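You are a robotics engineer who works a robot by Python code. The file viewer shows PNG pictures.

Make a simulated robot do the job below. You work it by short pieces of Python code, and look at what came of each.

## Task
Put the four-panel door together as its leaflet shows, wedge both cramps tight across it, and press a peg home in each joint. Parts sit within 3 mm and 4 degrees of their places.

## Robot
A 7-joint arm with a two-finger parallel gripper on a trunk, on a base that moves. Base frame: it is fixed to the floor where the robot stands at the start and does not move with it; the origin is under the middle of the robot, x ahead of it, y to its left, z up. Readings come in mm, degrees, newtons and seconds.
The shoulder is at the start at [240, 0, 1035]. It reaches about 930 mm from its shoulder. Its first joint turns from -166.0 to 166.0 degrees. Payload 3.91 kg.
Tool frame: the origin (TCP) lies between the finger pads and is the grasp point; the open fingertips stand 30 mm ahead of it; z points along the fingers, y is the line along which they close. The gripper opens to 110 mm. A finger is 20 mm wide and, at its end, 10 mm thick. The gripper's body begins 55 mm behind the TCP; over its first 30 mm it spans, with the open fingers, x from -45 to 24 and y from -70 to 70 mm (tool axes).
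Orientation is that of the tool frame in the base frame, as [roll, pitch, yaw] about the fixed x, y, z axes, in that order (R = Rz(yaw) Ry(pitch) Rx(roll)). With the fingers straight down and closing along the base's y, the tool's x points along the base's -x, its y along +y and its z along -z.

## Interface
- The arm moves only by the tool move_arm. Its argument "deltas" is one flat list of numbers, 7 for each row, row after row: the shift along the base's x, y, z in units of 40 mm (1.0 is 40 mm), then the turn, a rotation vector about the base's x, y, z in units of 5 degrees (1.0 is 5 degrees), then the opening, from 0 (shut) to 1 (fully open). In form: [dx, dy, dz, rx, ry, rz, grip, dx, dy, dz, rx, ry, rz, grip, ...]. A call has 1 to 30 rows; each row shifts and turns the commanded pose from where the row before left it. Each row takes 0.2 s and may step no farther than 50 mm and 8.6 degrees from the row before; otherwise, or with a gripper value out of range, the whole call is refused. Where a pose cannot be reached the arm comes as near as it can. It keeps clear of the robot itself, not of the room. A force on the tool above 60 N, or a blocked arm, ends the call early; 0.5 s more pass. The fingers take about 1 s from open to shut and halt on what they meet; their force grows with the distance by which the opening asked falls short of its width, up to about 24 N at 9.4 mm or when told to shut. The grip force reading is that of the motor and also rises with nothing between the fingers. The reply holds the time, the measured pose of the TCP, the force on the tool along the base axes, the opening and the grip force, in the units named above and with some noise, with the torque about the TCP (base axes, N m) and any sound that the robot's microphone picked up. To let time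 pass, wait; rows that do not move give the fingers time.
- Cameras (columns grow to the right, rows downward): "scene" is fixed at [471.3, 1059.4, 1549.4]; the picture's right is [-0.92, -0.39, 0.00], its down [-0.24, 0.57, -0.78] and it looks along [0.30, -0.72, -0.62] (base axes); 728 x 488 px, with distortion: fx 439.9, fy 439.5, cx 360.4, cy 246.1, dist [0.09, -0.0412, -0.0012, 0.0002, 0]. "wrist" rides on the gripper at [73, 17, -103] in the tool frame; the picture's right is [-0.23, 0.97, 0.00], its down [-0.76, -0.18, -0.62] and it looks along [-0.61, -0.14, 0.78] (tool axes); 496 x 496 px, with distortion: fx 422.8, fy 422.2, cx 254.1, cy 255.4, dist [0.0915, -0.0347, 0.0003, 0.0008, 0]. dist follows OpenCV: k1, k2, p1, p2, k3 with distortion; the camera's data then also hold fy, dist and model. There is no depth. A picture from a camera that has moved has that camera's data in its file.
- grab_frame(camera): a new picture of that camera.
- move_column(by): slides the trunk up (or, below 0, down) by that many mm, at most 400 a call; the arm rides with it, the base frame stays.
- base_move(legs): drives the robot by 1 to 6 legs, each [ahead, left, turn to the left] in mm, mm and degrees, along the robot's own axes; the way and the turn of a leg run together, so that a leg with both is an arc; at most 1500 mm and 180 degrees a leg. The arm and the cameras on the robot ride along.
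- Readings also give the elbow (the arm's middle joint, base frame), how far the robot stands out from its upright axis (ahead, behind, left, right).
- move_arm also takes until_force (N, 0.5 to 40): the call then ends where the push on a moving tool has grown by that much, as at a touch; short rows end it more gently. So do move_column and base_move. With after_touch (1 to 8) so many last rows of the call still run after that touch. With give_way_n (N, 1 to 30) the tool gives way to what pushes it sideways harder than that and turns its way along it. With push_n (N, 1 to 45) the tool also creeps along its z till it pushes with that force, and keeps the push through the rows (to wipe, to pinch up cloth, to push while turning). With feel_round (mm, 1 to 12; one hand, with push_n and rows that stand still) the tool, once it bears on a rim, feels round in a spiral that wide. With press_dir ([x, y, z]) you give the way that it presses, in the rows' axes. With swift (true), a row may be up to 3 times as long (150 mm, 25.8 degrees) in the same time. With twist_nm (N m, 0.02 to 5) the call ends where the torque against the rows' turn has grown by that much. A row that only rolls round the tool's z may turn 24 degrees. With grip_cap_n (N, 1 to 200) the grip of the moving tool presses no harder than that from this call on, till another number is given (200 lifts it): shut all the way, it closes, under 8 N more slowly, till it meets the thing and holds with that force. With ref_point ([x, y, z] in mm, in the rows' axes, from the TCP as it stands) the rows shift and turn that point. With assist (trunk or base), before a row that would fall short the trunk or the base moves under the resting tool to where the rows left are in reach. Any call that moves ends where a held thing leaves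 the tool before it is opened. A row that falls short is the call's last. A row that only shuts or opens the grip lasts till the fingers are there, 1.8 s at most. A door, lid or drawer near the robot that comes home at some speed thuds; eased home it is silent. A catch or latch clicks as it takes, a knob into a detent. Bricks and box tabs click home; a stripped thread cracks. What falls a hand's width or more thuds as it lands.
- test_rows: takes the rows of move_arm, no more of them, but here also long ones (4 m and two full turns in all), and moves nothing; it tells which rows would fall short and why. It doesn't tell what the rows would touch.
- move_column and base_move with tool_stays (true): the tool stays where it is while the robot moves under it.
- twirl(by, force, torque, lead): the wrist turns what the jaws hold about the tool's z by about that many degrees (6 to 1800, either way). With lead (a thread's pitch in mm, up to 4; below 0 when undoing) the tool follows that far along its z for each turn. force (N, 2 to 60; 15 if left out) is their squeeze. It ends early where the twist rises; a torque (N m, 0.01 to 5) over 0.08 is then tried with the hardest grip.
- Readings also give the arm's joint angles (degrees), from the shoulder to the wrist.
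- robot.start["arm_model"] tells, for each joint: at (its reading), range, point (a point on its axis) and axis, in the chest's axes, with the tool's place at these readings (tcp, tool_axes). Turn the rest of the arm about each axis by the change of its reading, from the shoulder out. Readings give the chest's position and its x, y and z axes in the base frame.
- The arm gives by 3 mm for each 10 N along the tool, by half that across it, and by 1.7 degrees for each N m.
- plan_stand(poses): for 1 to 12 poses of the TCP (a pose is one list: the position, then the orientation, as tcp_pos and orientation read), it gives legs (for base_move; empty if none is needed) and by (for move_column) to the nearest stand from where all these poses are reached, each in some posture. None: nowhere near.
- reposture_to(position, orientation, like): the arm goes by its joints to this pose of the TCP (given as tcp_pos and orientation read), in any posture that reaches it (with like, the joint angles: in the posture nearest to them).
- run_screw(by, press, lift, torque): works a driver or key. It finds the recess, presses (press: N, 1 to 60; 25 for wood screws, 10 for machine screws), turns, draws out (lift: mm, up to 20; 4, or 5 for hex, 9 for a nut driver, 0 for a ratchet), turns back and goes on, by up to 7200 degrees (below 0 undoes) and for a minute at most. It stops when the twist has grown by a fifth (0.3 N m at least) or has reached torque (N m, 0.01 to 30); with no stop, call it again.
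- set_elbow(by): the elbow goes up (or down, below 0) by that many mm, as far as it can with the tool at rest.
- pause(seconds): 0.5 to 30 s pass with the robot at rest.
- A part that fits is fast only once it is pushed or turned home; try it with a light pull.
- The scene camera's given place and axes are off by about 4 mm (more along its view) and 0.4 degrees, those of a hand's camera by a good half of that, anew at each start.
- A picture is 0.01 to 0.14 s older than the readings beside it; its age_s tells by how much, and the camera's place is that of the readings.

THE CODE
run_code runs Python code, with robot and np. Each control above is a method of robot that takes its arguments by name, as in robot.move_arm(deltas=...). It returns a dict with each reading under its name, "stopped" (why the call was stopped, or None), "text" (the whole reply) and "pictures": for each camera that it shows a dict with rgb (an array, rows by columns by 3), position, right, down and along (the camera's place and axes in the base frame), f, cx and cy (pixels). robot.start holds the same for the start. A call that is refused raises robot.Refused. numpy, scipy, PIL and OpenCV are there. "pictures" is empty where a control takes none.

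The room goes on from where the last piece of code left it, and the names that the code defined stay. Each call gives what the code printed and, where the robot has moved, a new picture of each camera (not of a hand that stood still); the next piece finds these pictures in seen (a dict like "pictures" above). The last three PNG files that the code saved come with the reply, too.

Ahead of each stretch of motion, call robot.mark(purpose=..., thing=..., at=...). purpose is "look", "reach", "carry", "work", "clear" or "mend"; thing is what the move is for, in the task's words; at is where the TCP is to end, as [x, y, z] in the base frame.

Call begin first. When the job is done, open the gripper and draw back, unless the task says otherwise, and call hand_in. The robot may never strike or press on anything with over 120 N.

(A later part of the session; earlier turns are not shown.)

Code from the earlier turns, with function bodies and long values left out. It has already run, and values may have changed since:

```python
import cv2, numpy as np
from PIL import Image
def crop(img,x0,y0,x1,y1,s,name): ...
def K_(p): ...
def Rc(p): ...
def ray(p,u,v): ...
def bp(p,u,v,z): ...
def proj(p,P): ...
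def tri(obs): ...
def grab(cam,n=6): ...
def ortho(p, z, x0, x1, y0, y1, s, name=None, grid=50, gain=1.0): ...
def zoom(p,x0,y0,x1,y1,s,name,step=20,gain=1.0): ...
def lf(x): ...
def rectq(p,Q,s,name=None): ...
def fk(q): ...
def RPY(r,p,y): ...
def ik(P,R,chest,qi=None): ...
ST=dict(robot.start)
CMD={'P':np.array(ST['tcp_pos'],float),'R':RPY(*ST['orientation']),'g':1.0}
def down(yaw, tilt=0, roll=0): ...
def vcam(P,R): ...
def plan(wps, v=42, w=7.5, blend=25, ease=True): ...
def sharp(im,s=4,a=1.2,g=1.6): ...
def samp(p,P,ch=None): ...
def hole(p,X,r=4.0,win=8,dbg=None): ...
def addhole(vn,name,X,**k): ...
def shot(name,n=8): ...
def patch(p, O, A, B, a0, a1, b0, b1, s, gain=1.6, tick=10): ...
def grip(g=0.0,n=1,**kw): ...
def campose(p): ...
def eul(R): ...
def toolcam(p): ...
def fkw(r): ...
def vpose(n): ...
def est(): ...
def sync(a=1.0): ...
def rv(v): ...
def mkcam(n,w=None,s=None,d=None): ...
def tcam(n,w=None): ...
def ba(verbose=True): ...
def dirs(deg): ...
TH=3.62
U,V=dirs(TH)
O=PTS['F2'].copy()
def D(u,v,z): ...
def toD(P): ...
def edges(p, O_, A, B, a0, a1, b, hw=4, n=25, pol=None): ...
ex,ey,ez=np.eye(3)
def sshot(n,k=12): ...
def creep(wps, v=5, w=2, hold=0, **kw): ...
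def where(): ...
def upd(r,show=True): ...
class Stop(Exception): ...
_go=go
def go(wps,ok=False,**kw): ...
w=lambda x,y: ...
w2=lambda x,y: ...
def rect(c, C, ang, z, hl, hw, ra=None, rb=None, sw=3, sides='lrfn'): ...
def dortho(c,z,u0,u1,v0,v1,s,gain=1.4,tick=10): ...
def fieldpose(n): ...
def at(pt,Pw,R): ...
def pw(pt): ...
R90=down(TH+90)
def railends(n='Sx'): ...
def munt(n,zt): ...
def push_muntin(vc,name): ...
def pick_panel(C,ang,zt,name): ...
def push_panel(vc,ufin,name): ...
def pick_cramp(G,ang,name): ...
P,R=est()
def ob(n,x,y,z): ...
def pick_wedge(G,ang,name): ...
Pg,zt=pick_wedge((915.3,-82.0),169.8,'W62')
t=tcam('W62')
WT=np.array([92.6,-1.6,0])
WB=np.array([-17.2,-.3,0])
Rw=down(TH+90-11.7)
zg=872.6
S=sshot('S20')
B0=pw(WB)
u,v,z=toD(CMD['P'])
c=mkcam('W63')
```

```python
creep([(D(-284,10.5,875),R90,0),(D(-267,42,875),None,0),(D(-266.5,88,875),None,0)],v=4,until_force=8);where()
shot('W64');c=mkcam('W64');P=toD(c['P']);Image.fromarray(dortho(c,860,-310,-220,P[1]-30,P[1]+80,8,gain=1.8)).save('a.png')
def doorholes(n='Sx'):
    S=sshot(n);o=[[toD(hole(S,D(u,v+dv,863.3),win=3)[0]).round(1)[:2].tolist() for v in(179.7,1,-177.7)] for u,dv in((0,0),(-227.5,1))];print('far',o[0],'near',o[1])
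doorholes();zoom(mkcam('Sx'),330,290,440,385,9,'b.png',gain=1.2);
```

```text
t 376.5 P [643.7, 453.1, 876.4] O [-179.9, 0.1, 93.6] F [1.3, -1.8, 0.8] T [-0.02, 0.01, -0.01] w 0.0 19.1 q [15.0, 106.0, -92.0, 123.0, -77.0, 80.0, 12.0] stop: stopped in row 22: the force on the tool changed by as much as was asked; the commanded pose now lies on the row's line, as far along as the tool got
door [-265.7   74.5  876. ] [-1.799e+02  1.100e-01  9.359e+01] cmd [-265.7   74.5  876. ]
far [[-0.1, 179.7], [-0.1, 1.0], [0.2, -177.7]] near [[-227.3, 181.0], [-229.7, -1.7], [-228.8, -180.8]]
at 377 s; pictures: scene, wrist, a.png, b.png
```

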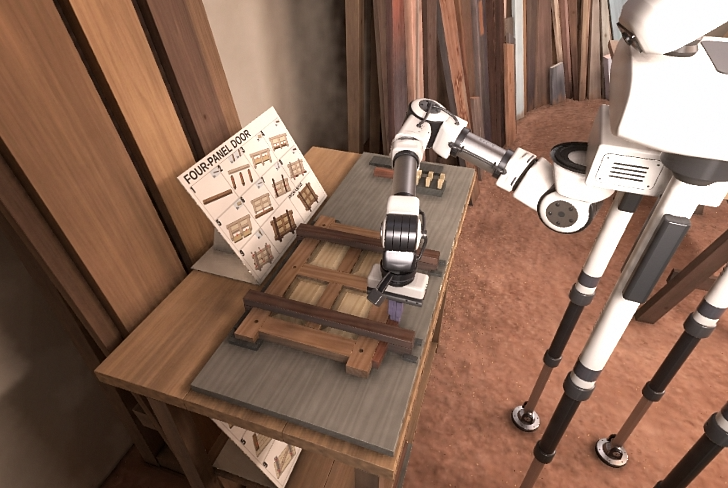

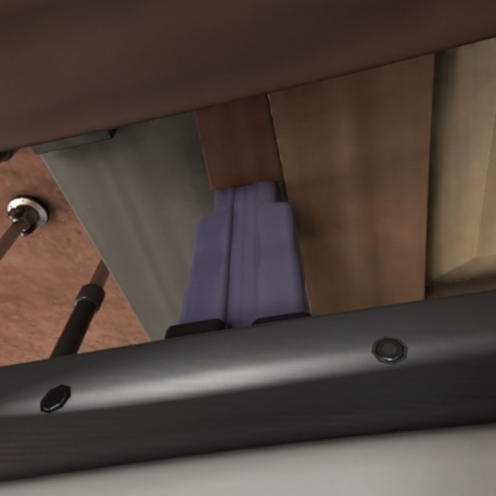

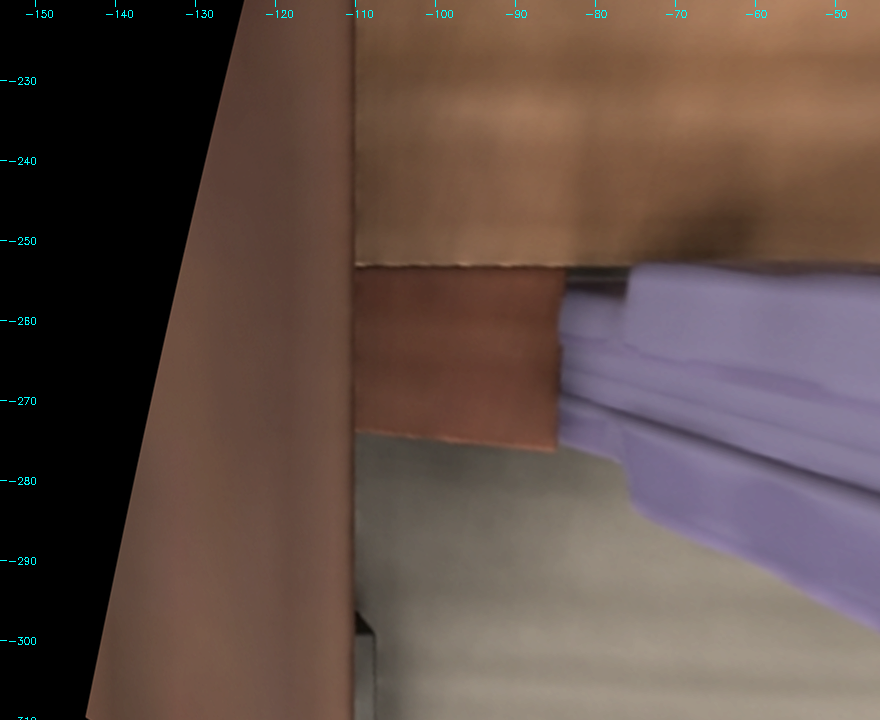

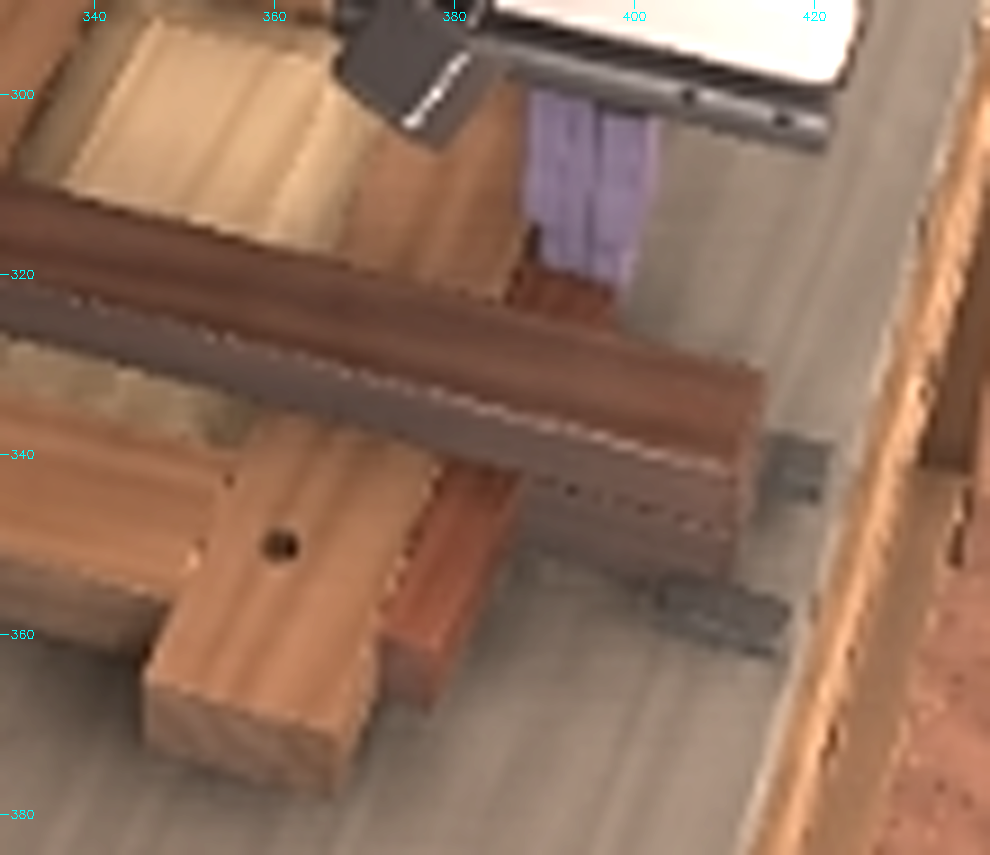

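```python
creep([(D(-266,88,875.5),None,0)],v=1.5,until_force=24);where();doorholes()
shot('W65');c=mkcam('W65');P=toD(c['P']);Image.fromarray(dortho(c,860,-310,-220,P[1]-30,P[1]+80,8,gain=1.8)).save('a.png')
```

```text
t 379.1 P [642.5, 457.6, 874.4] O [-179.9, 1.0, 93.6] F [0.3, -6.4, 1.0] T [-0.04, 0.03, 0.01] w 0.0 18.7 q [14.0, 106.0, -92.0, 122.0, -77.0, 81.0, 13.0] stop: stopped in row 10: the force on the tool changed by as much as was asked; the commanded pose now lies on the row's line, as far along as the tool got
door [-266.5   77.9  874.8] [-179.83    0.99   93.51] cmd [-266.5   77.9  874.8]
far [[-0.0, 179.6], [-0.1, 1.0], [-0.9, -178.0]] near [[-227.4, 182.3], [-223.7, -0.9], [-230.5, -177.0]]
at 379 s; pictures: scene, wrist, a.png
```

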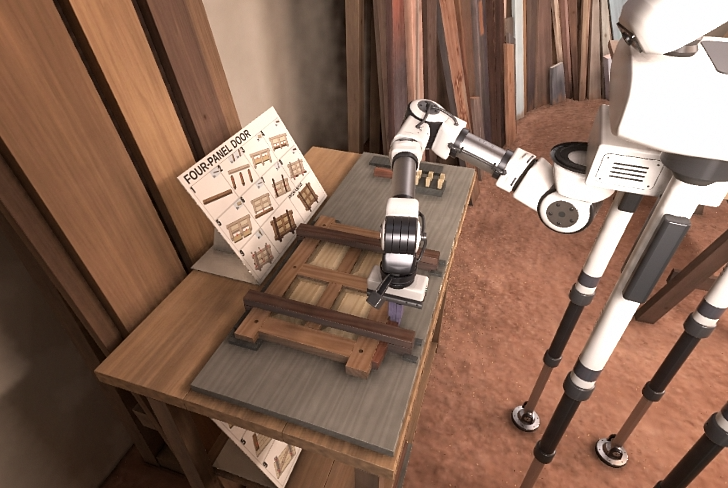

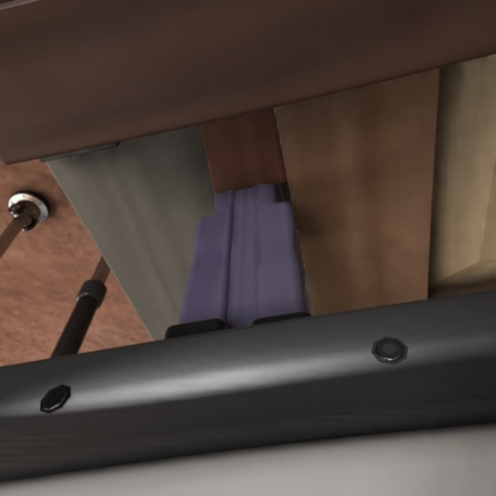

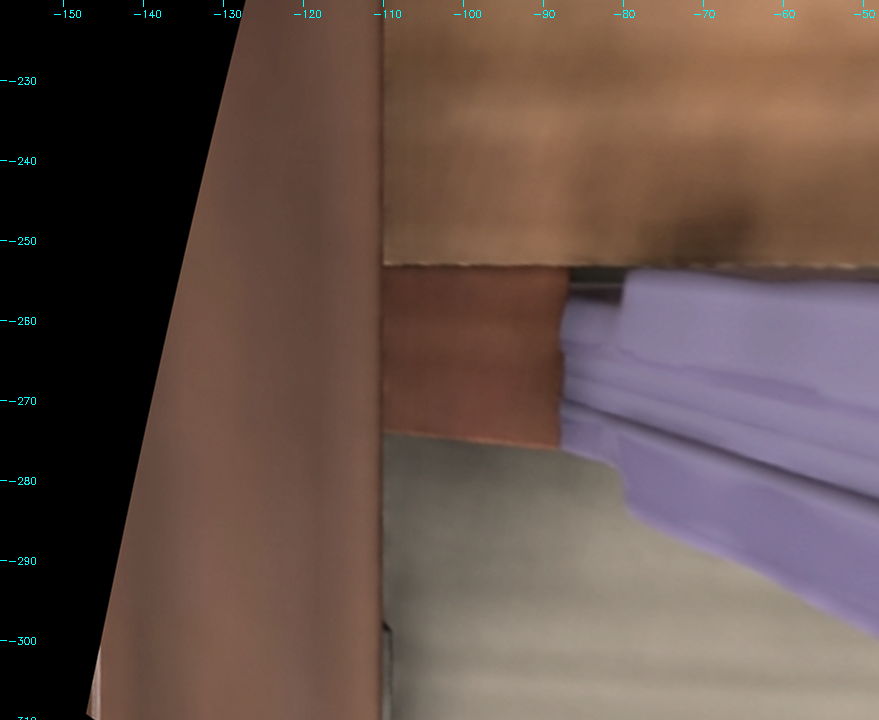

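```python
robot.mark(purpose='mend',thing='square the door frame',at=D(-233,228,875).round().tolist())
go([(D(-267,68,877),R90,0),(D(-265,70,925),None,0),(D(-240,200,935),None,0),(D(-233,238,915),None,0),(D(-233,238,876),None,0)],v=30,hold=1)
sync(.7);where()
shot('W66');c=mkcam('W66');Image.fromarray(dortho(c,863.3,-290,-180,190,300,7,gain=1.6)).save('a.png')
print(edges(c,D(-232,0,863.3),U,V,-19,-14,222,hw=4));doorholes()
```

```text
t 382.0 P [667.2, 618.2, 877.2] O [179.7, -0.8, 94.0] F [-0.4, 0.9, 0.0] T [-0.02, -0.01, 0.02] w 0.0 18.9 q [-11.0, 104.0, -97.0, 93.0, -77.0, 82.0, 8.0] stop: None
door [-231.6  237.3  877.1] [179.73  -0.79  93.98] cmd [-232.   237.5  876.7]
[223.89  17.28   0.29]
far [[0.1, 179.7], [0.1, 1.1], [-1.1, -177.9]] near [[-227.6, 185.9], [-228.1, 2.4], [-228.9, -176.0]]
at 382 s; pictures: scene, wrist, a.png
```

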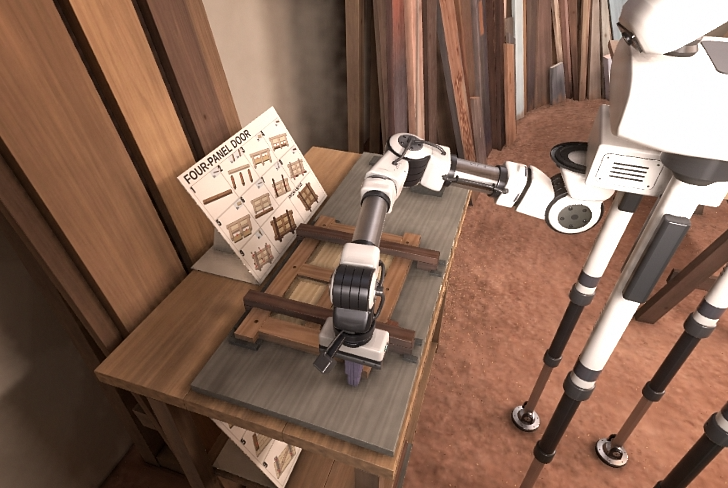

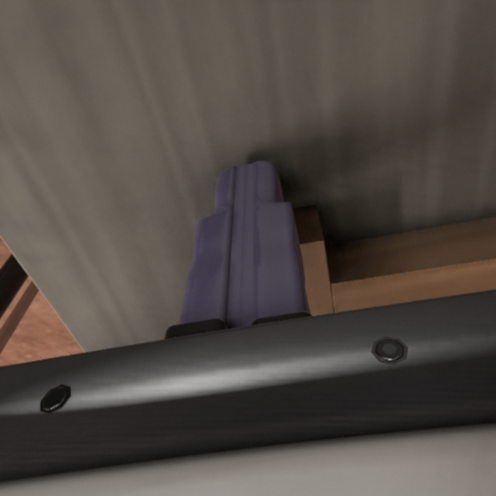

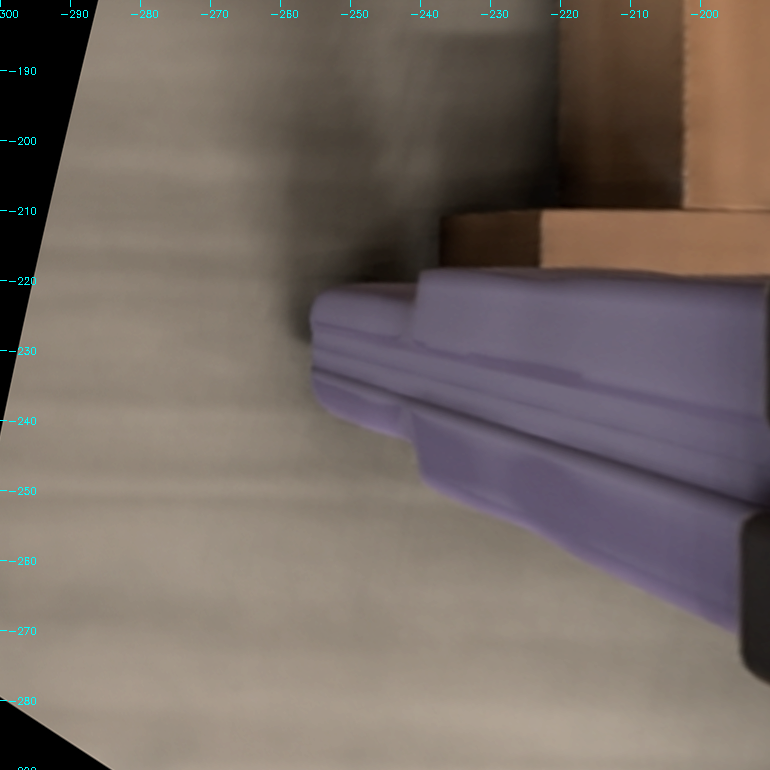

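```python
def stile_end(n):
    shot(n);c=mkcam(n);vv=np.arange(212,228,.1);P=D(0,0,863.3)+np.linspace(-215.5,-212,8)[:,None,None]*U+vv[None,:,None]*V
    I=samp(c,P).mean(0);g=-np.gradient(np.convolve(I,np.ones(5)/5,'same'))[5:-5];print('end',vv[5:-5][np.argmax(g)].round(1))
    Image.fromarray(dortho(c,863.3,-260,-180,190,260,9,gain=1.6)).save('a.png')
stile_end('W66')
creep([(D(-232.5,226.5,876),R90,0)],v=1.5,hold=2);where();stile_end('W67');doorholes()
```

```text
end 222.7
t 384.1 P [665.3, 610.2, 875.8] O [-179.8, -0.5, 93.6] F [-1.9, 7.8, 1.0] T [0.05, 0.04, -0.01] w 0.0 18.9 q [-10.0, 104.0, -96.0, 94.0, -76.0, 82.0, 8.0] stop: None
    ['mean force: [-1.16, 7.85, 0.95]']
door [-233.9  229.3  875.8] [-179.81   -0.55   93.54] cmd [-232.5  226.5  876. ]
end 220.0
far [[-0.9, 178.9], [-0.1, 0.7], [0.5, -178.5]] near [[-228.9, 180.2], [-227.4, 0.2], [-227.1, -178.2]]
at 384 s; pictures: scene, wrist, a.png
```

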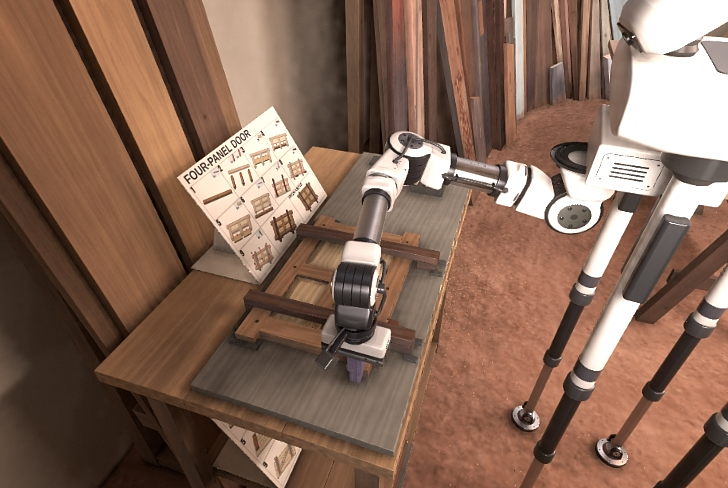

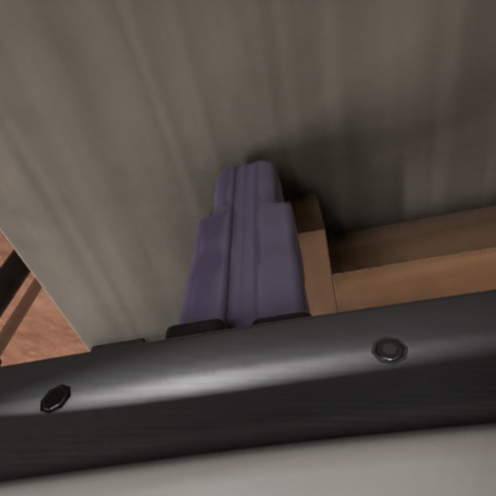

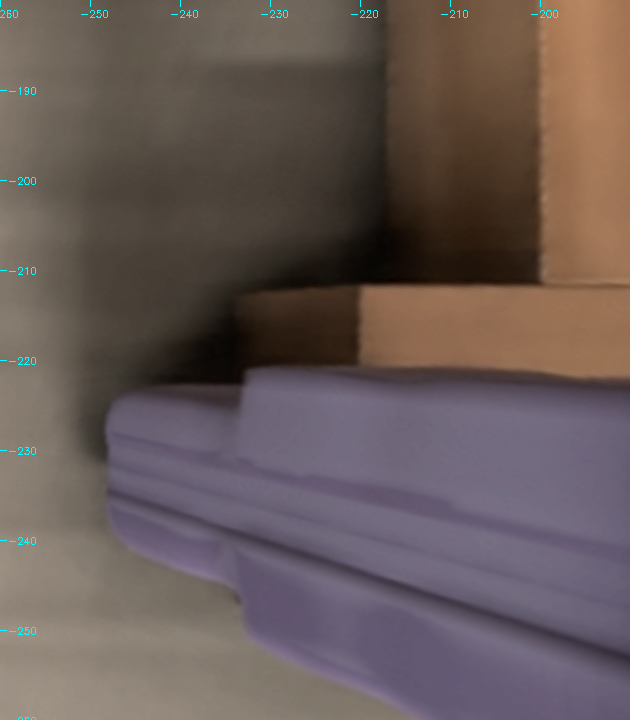

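```python
creep([(D(-232.5,223.5,876),R90,0)],v=1.5,hold=2);where();stile_end('W67');doorholes()
```

```text
t 385.0 P [664.1, 609.1, 874.9] O [-180.0, -0.7, 93.6] F [-0.9, 12.2, 1.1] T [0.09, 0.03, -0.01] w 0.0 17.9 q [-9.0, 104.0, -96.0, 95.0, -77.0, 82.0, 8.0] stop: None
    ['mean force: [-0.64, 12.74, 1.12]']
door [-234.8  228.2  875.3] [-179.93   -0.69   93.58] cmd [-232.5  223.5  876. ]
end 219.3
far [[-1.0, 178.8], [-0.4, 0.6], [0.4, -178.7]] near [[-227.3, 178.5], [-227.6, -1.1], [-227.9, -179.2]]
at 385 s; pictures: scene, wrist, a.png
```

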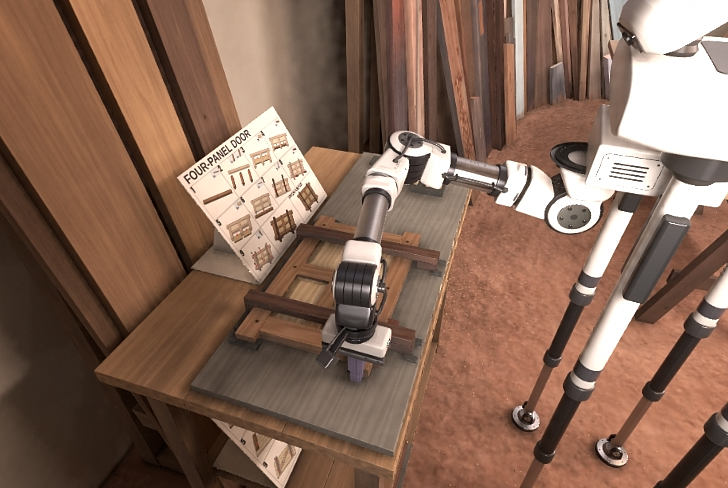

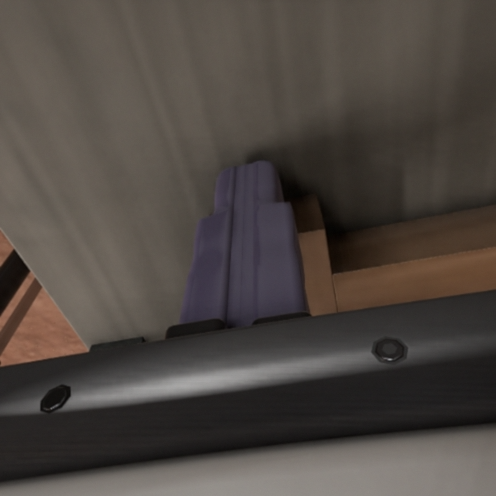

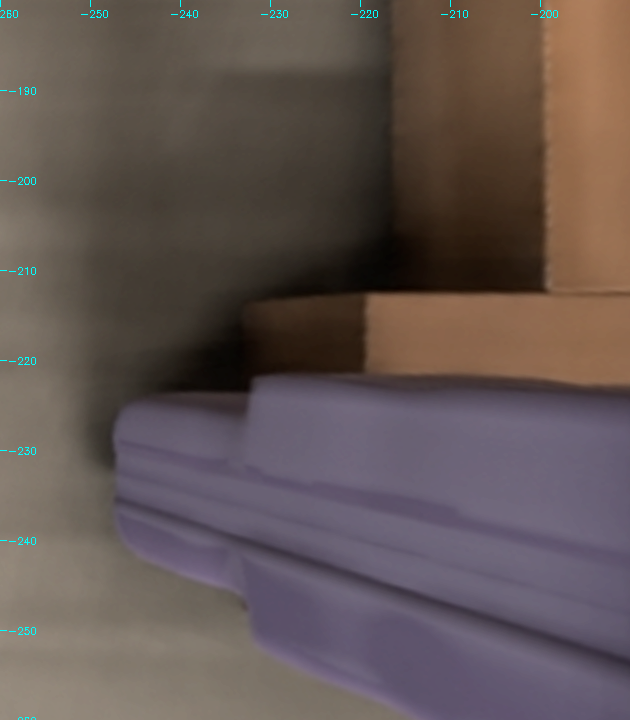

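```python
robot.mark(purpose='reach',thing='second wedge',at=[899,-129,872])
go([(D(-233,236,878),R90,0),(D(-228,232,935),None,0),(D(-150,-100,965),down(45),.2),((880,-100,960),down(8),.33),((890,-129,942),down(4.45),.33)],v=46,w=8,hold=1)
shot('W68');c=mkcam('W68');doorholes()
ortho(c,860,790,930,-175,-85,7,'a.png',grid=10,gain=1.6)
Cw=np.array([856.8,-132,860.]);A,B=dirs(4.45)
print(edges(c,Cw,A,B,-45,45,8.7,hw=4),edges(c,Cw,A,B,-45,45,-8.7,hw=4),edges(c,Cw,B,A,-9,9,55,hw=3),edges(c,Cw,B,A,-4,4,-55,hw=4))
```

```text
t 390.3 P [888.9, -128.2, 940.5] O [-179.8, -0.4, 4.2] F [0.0, -0.8, -0.8] T [-0.01, 0.02, -0.03] w 36.0 0.0 q [68.0, 102.0, -89.0, 77.0, -78.0, 94.0, 5.0] stop: None
far [[-0.9, 178.9], [-0.3, 0.7], [0.5, -178.7]] near [[-228.1, 178.2], [-227.4, -0.7], [-227.8, -178.9]]
[9.37 3.1  0.04] [-8.42 -2.75  0.06] [ 5.43e+01 -8.20e-01  2.00e-02] [-5.544e+01 -1.930e+00  5.000e-02]
at 390 s; pictures: scene, wrist, a.png
```

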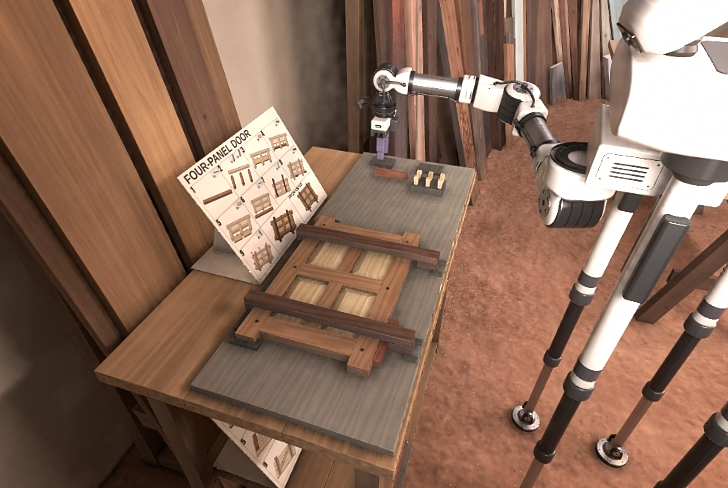

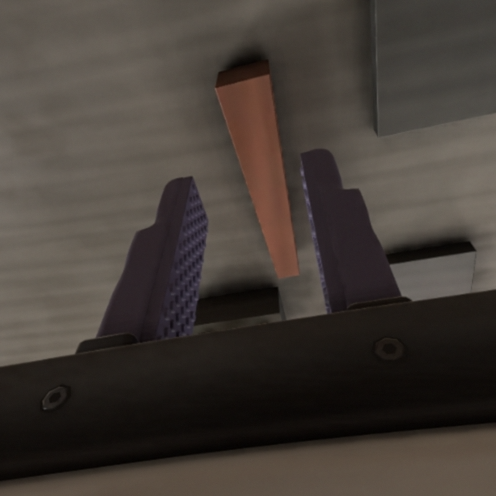

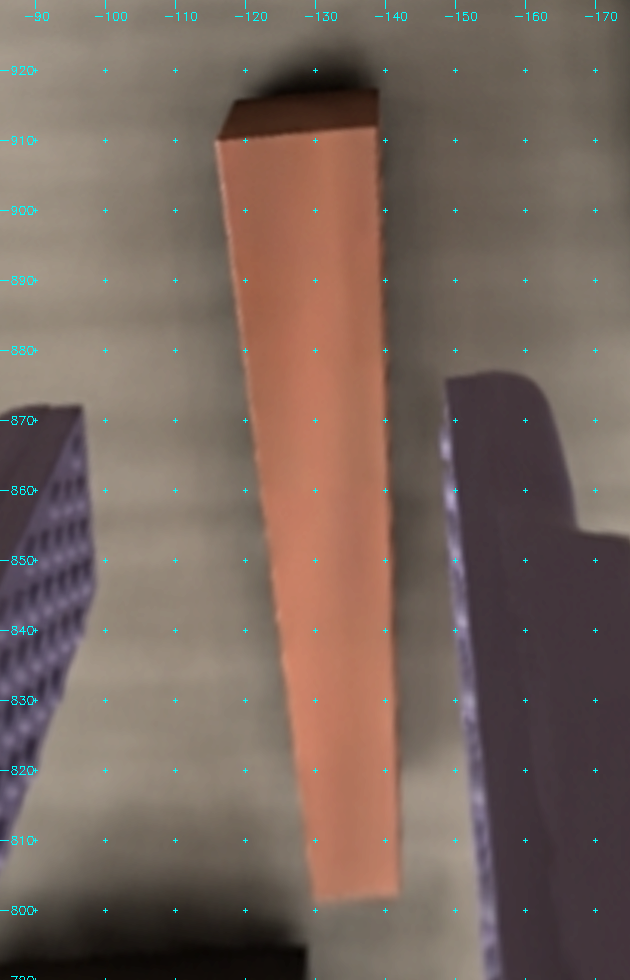

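```python
A,B=dirs(4.6);G=Cw+0.5*B+(54.3-13)*A
Pg,zt=pick_wedge(G,4.6,'W69');zg=Pg[2]
t=tcam('W69');print(edges(t,(0,0,zt),ex,ey,-36,-12,9.5,hw=3),edges(t,(0,0,zt),ex,ey,-36,-12,-9.5,hw=3),edges(t,(0,0,zt),ey,ex,-7,7,13,hw=2))
```

```text
t 391.6 P [898.4, -126.9, 894.5] O [179.9, -0.1, 4.7] F [1.0, 0.1, -0.5] T [0.0, 0.02, 0.0] w 32.1 0.0 q [67.0, 99.0, -92.0, 77.0, -81.0, 90.0, 5.0] stop: None
t 392.9 P [898.7, -129.0, 871.5] O [179.9, 0.0, 4.8] F [-1.2, 0.1, 0.2] T [0.03, 0.01, 0.01] w 32.1 0.0 q [67.0, 98.0, -93.0, 77.0, -82.0, 89.0, 5.0] stop: None
t 393.9 P [898.7, -129.2, 871.6] O [179.9, -0.1, 4.7] F [-0.2, -0.7, -0.2] T [-0.01, 0.02, 0.0] w 21.9 23.6 q [67.0, 98.0, -93.0, 77.0, -82.0, 89.0, 5.0] stop: None
    ['mean force: [0.08, -0.2, -0.17]']
[ 898.5 -129.4  872. ] [ 1.7993e+02 -8.0000e-02  4.7000e+00]
t 395.2 P [900.9, -129.9, 898.5] O [180.0, -0.1, 4.7] F [0.6, -0.1, -0.3] T [-0.02, 0.01, 0.02] w 21.9 24.3 q [66.0, 100.0, -92.0, 76.0, -80.0, 91.0, 5.0] stop: None
[10.46  5.26  0.18] [-11.15  -2.01   0.03] [12.3  -1.17  0.04]
at 395 s; pictures: scene, wrist, a.png
```

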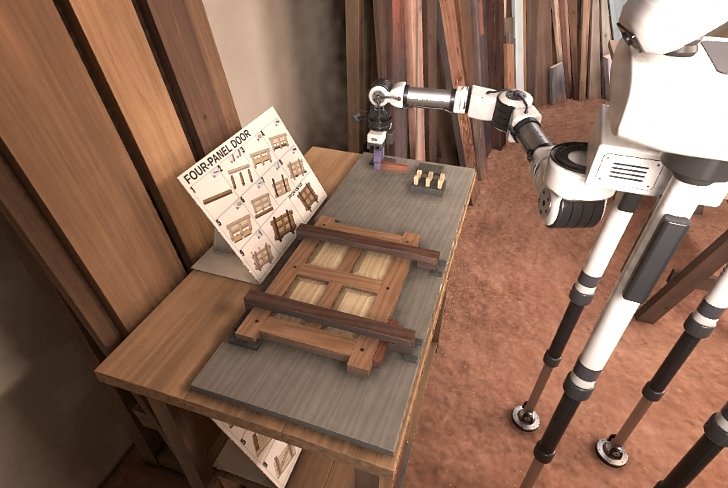

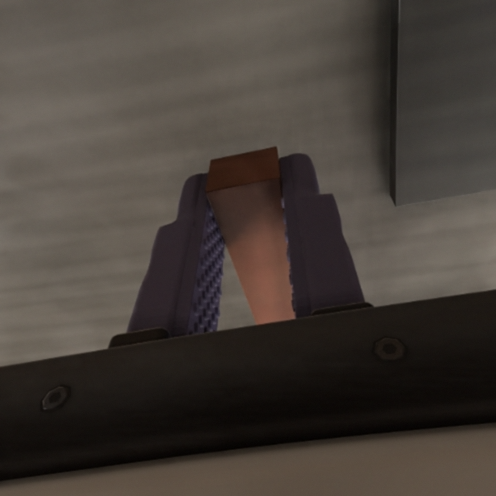

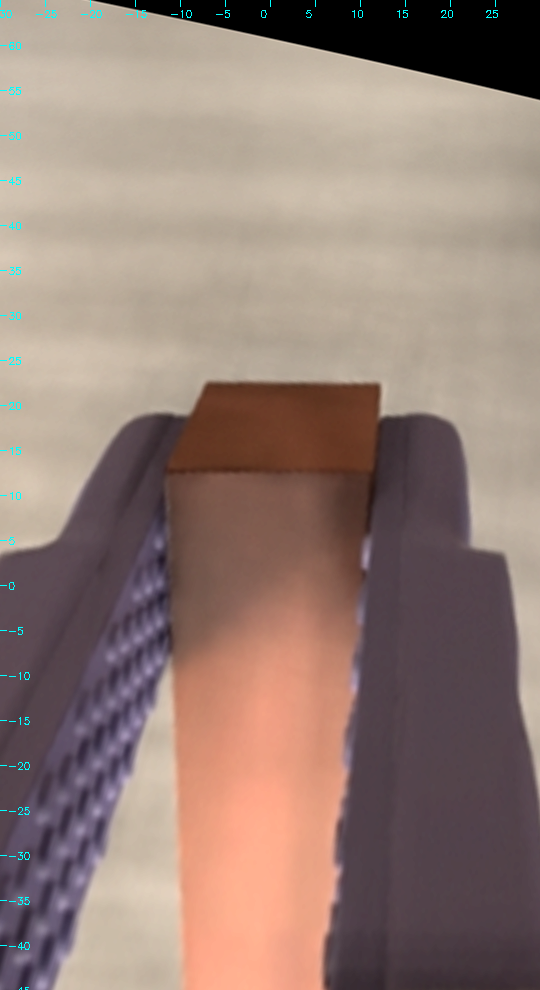

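```python
import inspect
print(CMD); print(where())
```

```text
{'P': array([ 898.2469294 , -128.90610407,  897.22054793]), 'R': array([[ 9.96696329e-01,  8.12137444e-02,  8.68930442e-04],
       [ 8.12142972e-02, -9.96696470e-01, -6.20975280e-04],
       [ 8.15628176e-04,  6.89493357e-04, -9.99999430e-01]]), 'g': 0}
door [ -45.9 -523.8  898.7] [-1.7997e+02 -7.0000e-02  4.6700e+00] cmd [ -47.7 -522.8  897.2]
None
at 395 s; pictures: none, as the robot has not moved
```

```python
S=sshot('S80'); w=shot('w80')
Image.fromarray(S['rgb']).resize((1456,976),Image.BICUBIC).save('a.png')
Image.fromarray(w['rgb']).save('b.png')
im=dortho(S,860,-330,60,-330,330,2);Image.fromarray(im).save('c.png')
print(ST['joints'] if 'joints' in ST else ST.keys())
print(O,U,V)
doorholes()
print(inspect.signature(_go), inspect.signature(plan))
```

```text
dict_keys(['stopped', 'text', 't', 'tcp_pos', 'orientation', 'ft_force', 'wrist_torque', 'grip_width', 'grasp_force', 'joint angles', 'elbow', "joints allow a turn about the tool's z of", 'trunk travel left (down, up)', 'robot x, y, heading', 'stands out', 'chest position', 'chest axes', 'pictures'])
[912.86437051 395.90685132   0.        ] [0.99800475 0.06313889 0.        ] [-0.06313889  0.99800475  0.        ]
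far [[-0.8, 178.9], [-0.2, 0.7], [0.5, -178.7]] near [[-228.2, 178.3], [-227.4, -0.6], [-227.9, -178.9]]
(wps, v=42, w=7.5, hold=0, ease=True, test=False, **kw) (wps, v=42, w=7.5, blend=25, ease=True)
at 395 s; pictures: a.png, b.png, c.png
```

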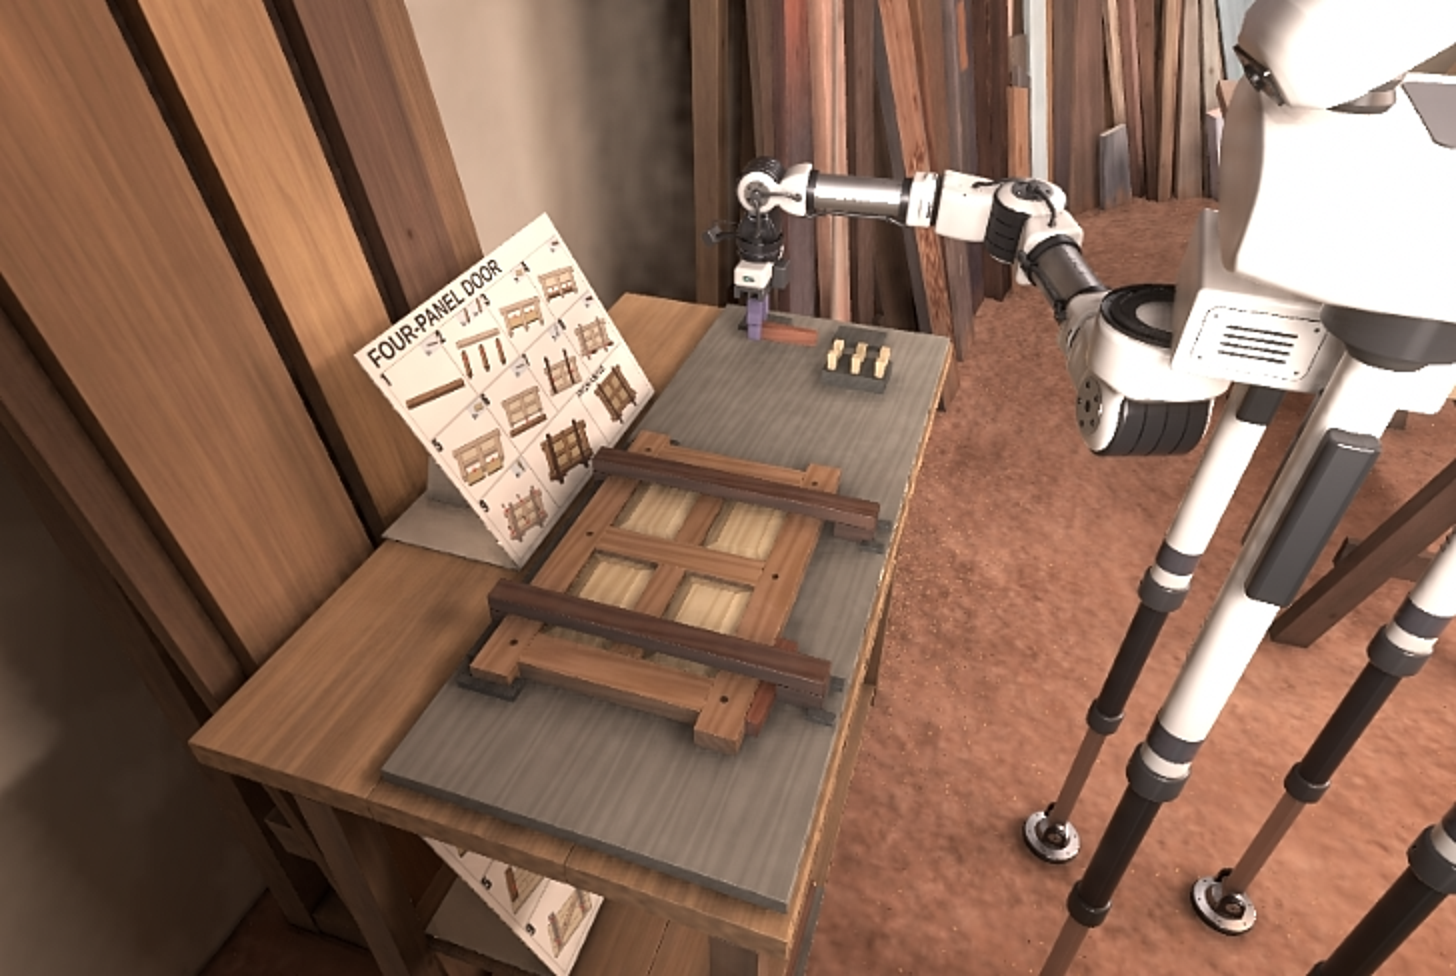

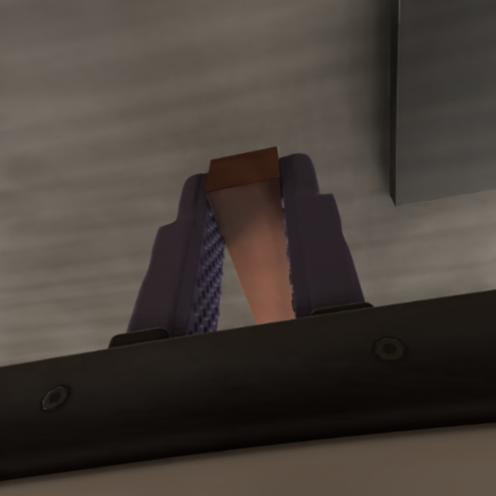

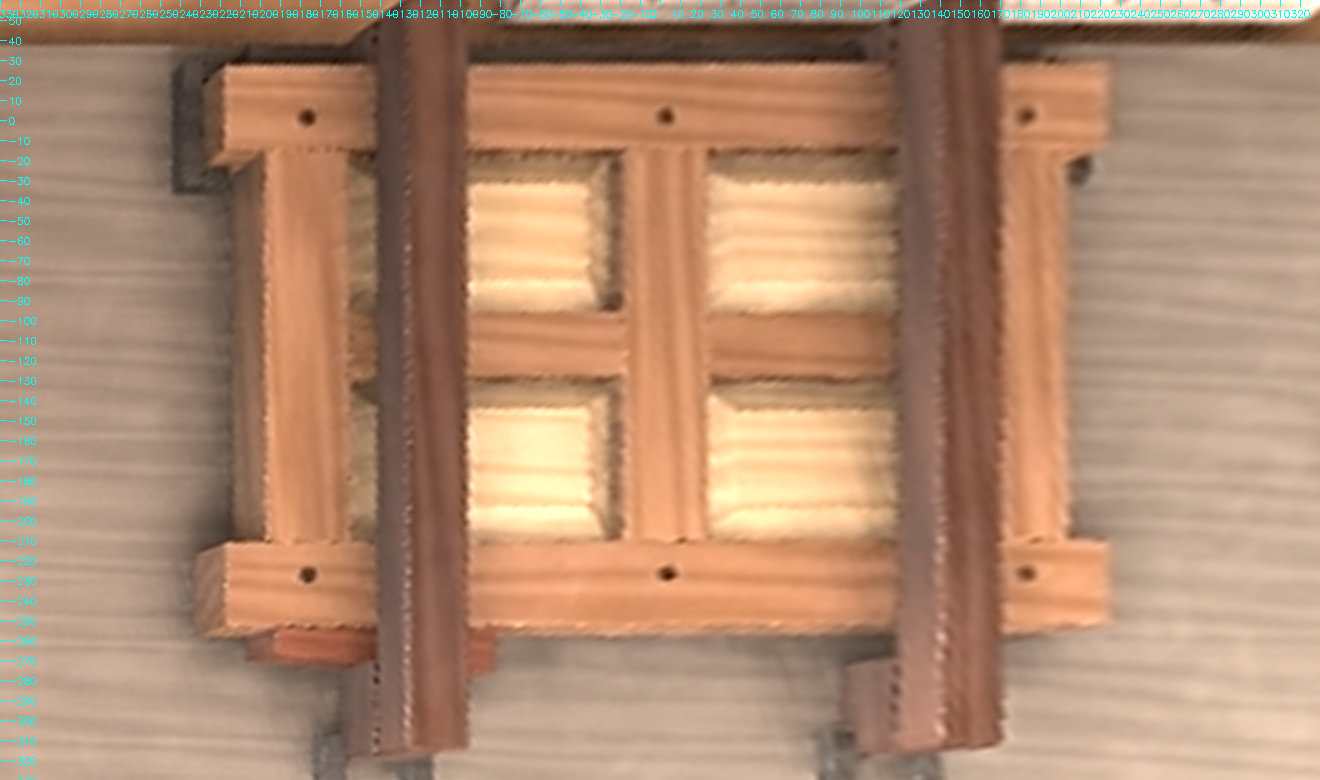

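```python
Rw2=down(TH-90-2.1)
tipT=np.array([-97.2,-1.7,0]); thT=np.array([12.5,-.2,0])
Pin=at(tipT,D(-262.3,-151,zg),Rw2); print(toD(Pin), toD(Pin+Rw2@thT))
P0=CMD['P'].copy()
wps=[(P0+np.array([-6,10,38]),down(2),0),(np.r_[(Pin+Rw2@np.array([14,0,0]))[:2],930],Rw2,0),(np.r_[Pin[:2],903],Rw2,0)]
print(go(wps,v=28,w=7.5,test=True))
```

```text
[-267.56062676 -248.07242557  871.96757988] [-267.81880744 -260.57135923  871.96757988]
17 every row is in reach
None
at 395 s; pictures: scene, wrist
```

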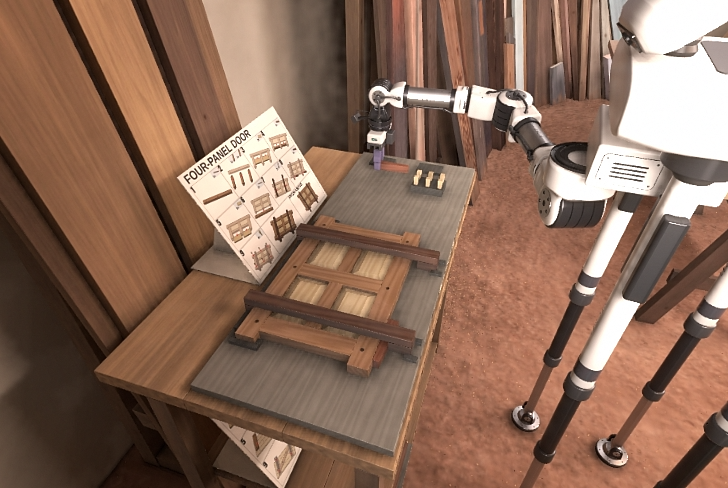

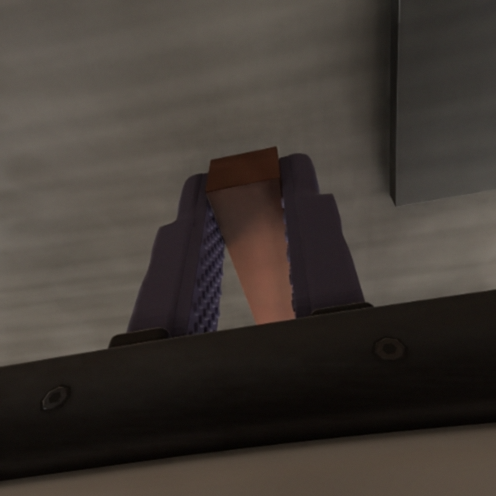

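```python
robot.mark(purpose='carry',thing='second wedge',at=Pin.round(1).tolist())
r=go(wps,v=26,w=6.5)
print(ST['grip_width'],ST['joint angles'],ST['ft_force']);where()
print('tip',pw(tipT),'thick',pw(thT))
w=shot('w81');S=sshot('S81')
Image.fromarray(w['rgb']).resize((992,992),Image.BICUBIC).save('a.png')
c=mkcam('w81')
Image.fromarray(dortho(c,863.3,-320,-180,-310,-170,6)).save('b.png')
Image.fromarray(S['rgb'][150:330,330:510]).resize((900,900),Image.BICUBIC).save('c.png')
```

```text
t 399.6 P [661.3, 132.0, 902.6] O [179.8, 0.4, -88.5] F [0.1, -0.2, -0.8] T [0.01, 0.01, 0.0] w 12.3 23.8 q [79.0, 110.0, -82.0, 141.0, -71.0, 79.0, 150.0] stop: None
12.3 [79.0, 109.8, -82.1, 141.1, -71.1, 79.4, 150.0] [0.1, -0.2, -0.8]
door [-268.7 -247.3  902.9] [179.86   0.33 -88.5 ] cmd [-267.6 -248.1  903. ]
tip [-263.4 -150.2  903.4] thick [-268.9 -259.8  902.8]
at 400 s; pictures: scene, wrist, a.png, b.png, c.png
```

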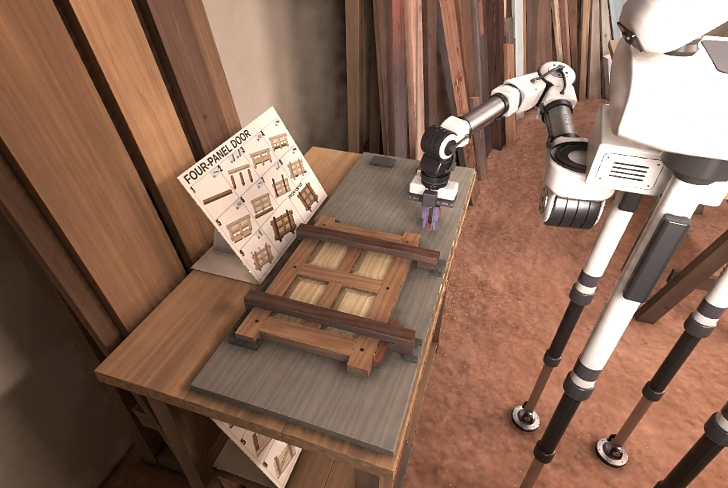

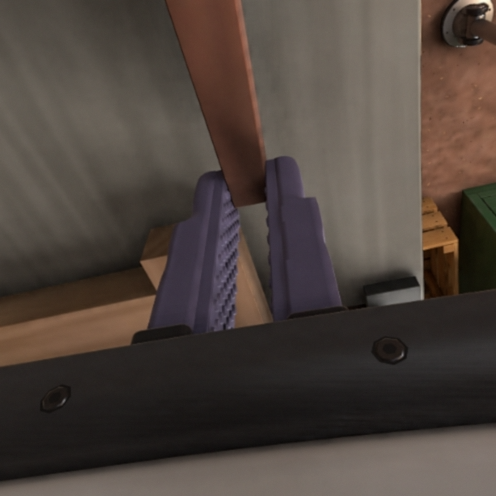

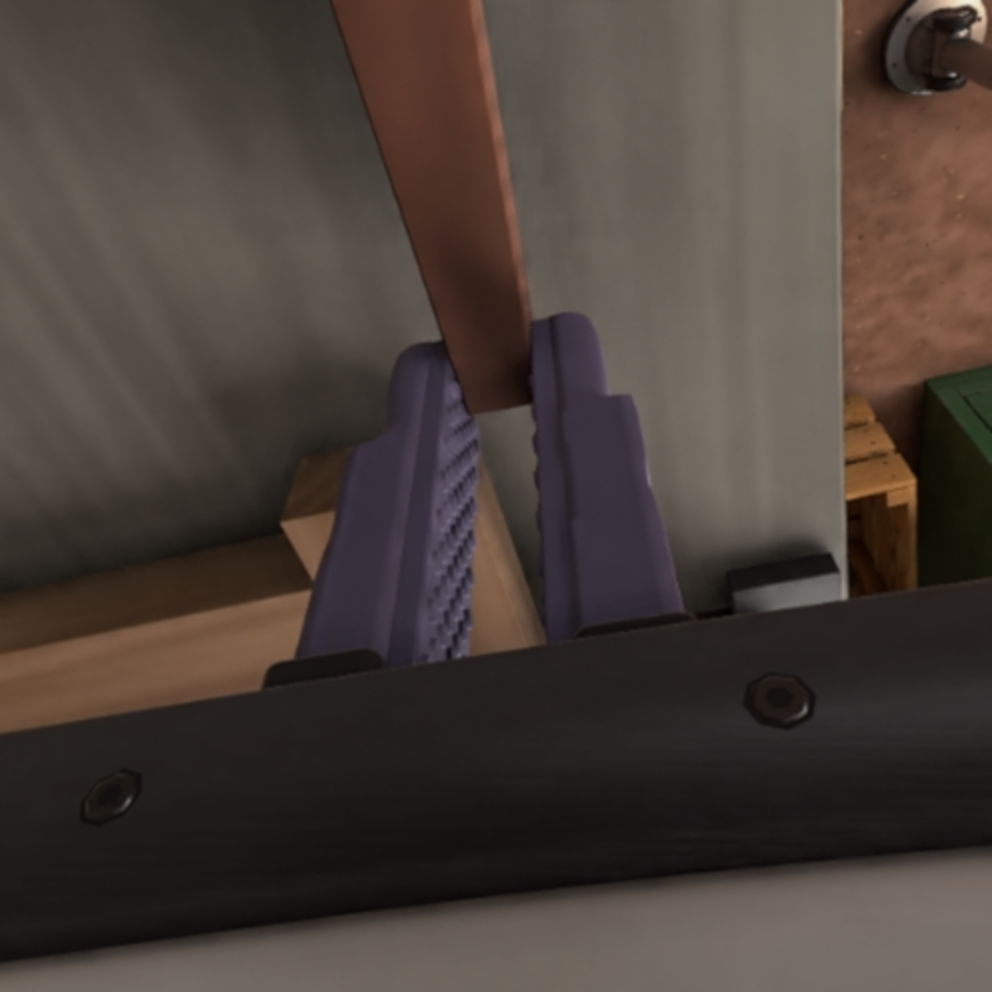

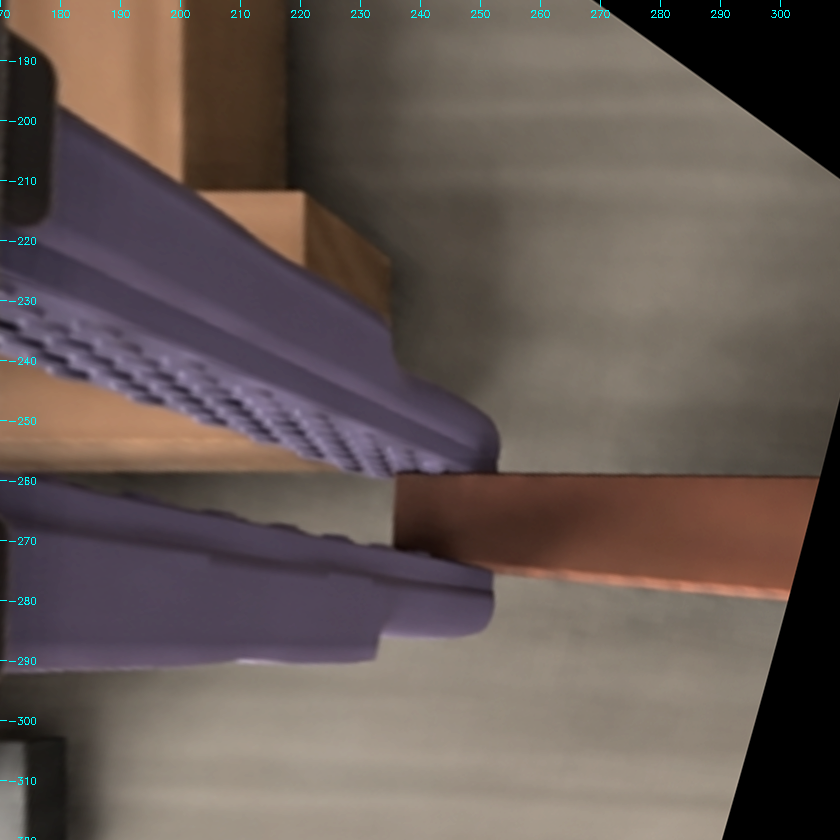

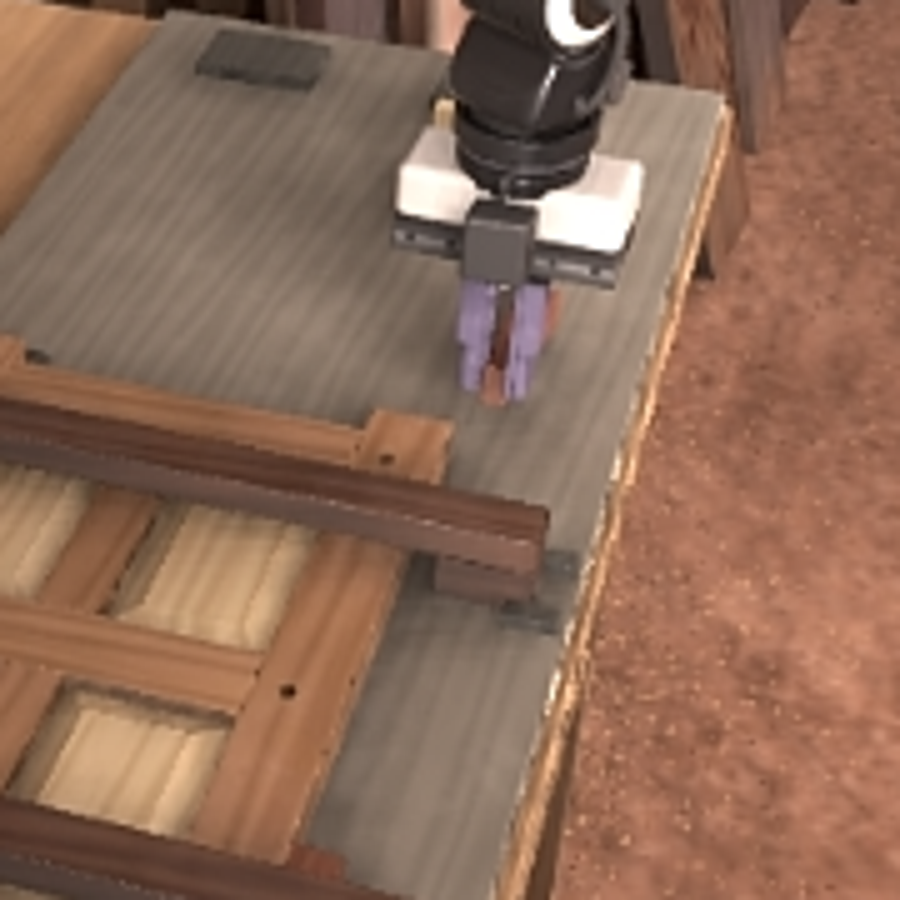

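```python
c=mkcam('w81');t=tcam('w81')
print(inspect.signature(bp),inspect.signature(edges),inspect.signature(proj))
for zt in (8,12,16,20):
    print(zt,[np.round(bp(t,np.array(p)/2-.25,zt),1).tolist() for p in[(470,413),(532,403),(332,0),(470,0)]])
S=mkcam('S81')
Image.fromarray(S['rgb'][190:245,405:460]).resize((990,990),Image.BICUBIC).save('a.png')
im=cv2.resize(S['rgb'][190:245,405:460],(990,990),interpolation=cv2.INTER_CUBIC)
P,R=est()
for z in(12,32):
    pts=np.array([[-3,-6,z],[-3,6,z],[107,11.5,z],[107,-11.5,z]])
    uv=(proj(S,P+pts@R.T)-[405,190]+.5)*18
    cv2.polylines(im,[uv.astype(np.int32)],True,(0,255,0),1)
Image.fromarray(im).save('b.png')
```

```text
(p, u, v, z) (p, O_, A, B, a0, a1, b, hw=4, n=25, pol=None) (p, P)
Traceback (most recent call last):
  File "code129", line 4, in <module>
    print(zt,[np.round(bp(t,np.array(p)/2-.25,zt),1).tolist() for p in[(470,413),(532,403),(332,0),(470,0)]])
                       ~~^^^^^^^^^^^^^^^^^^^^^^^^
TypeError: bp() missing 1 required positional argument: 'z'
at 400 s; pictures: none, as the robot has not moved
```

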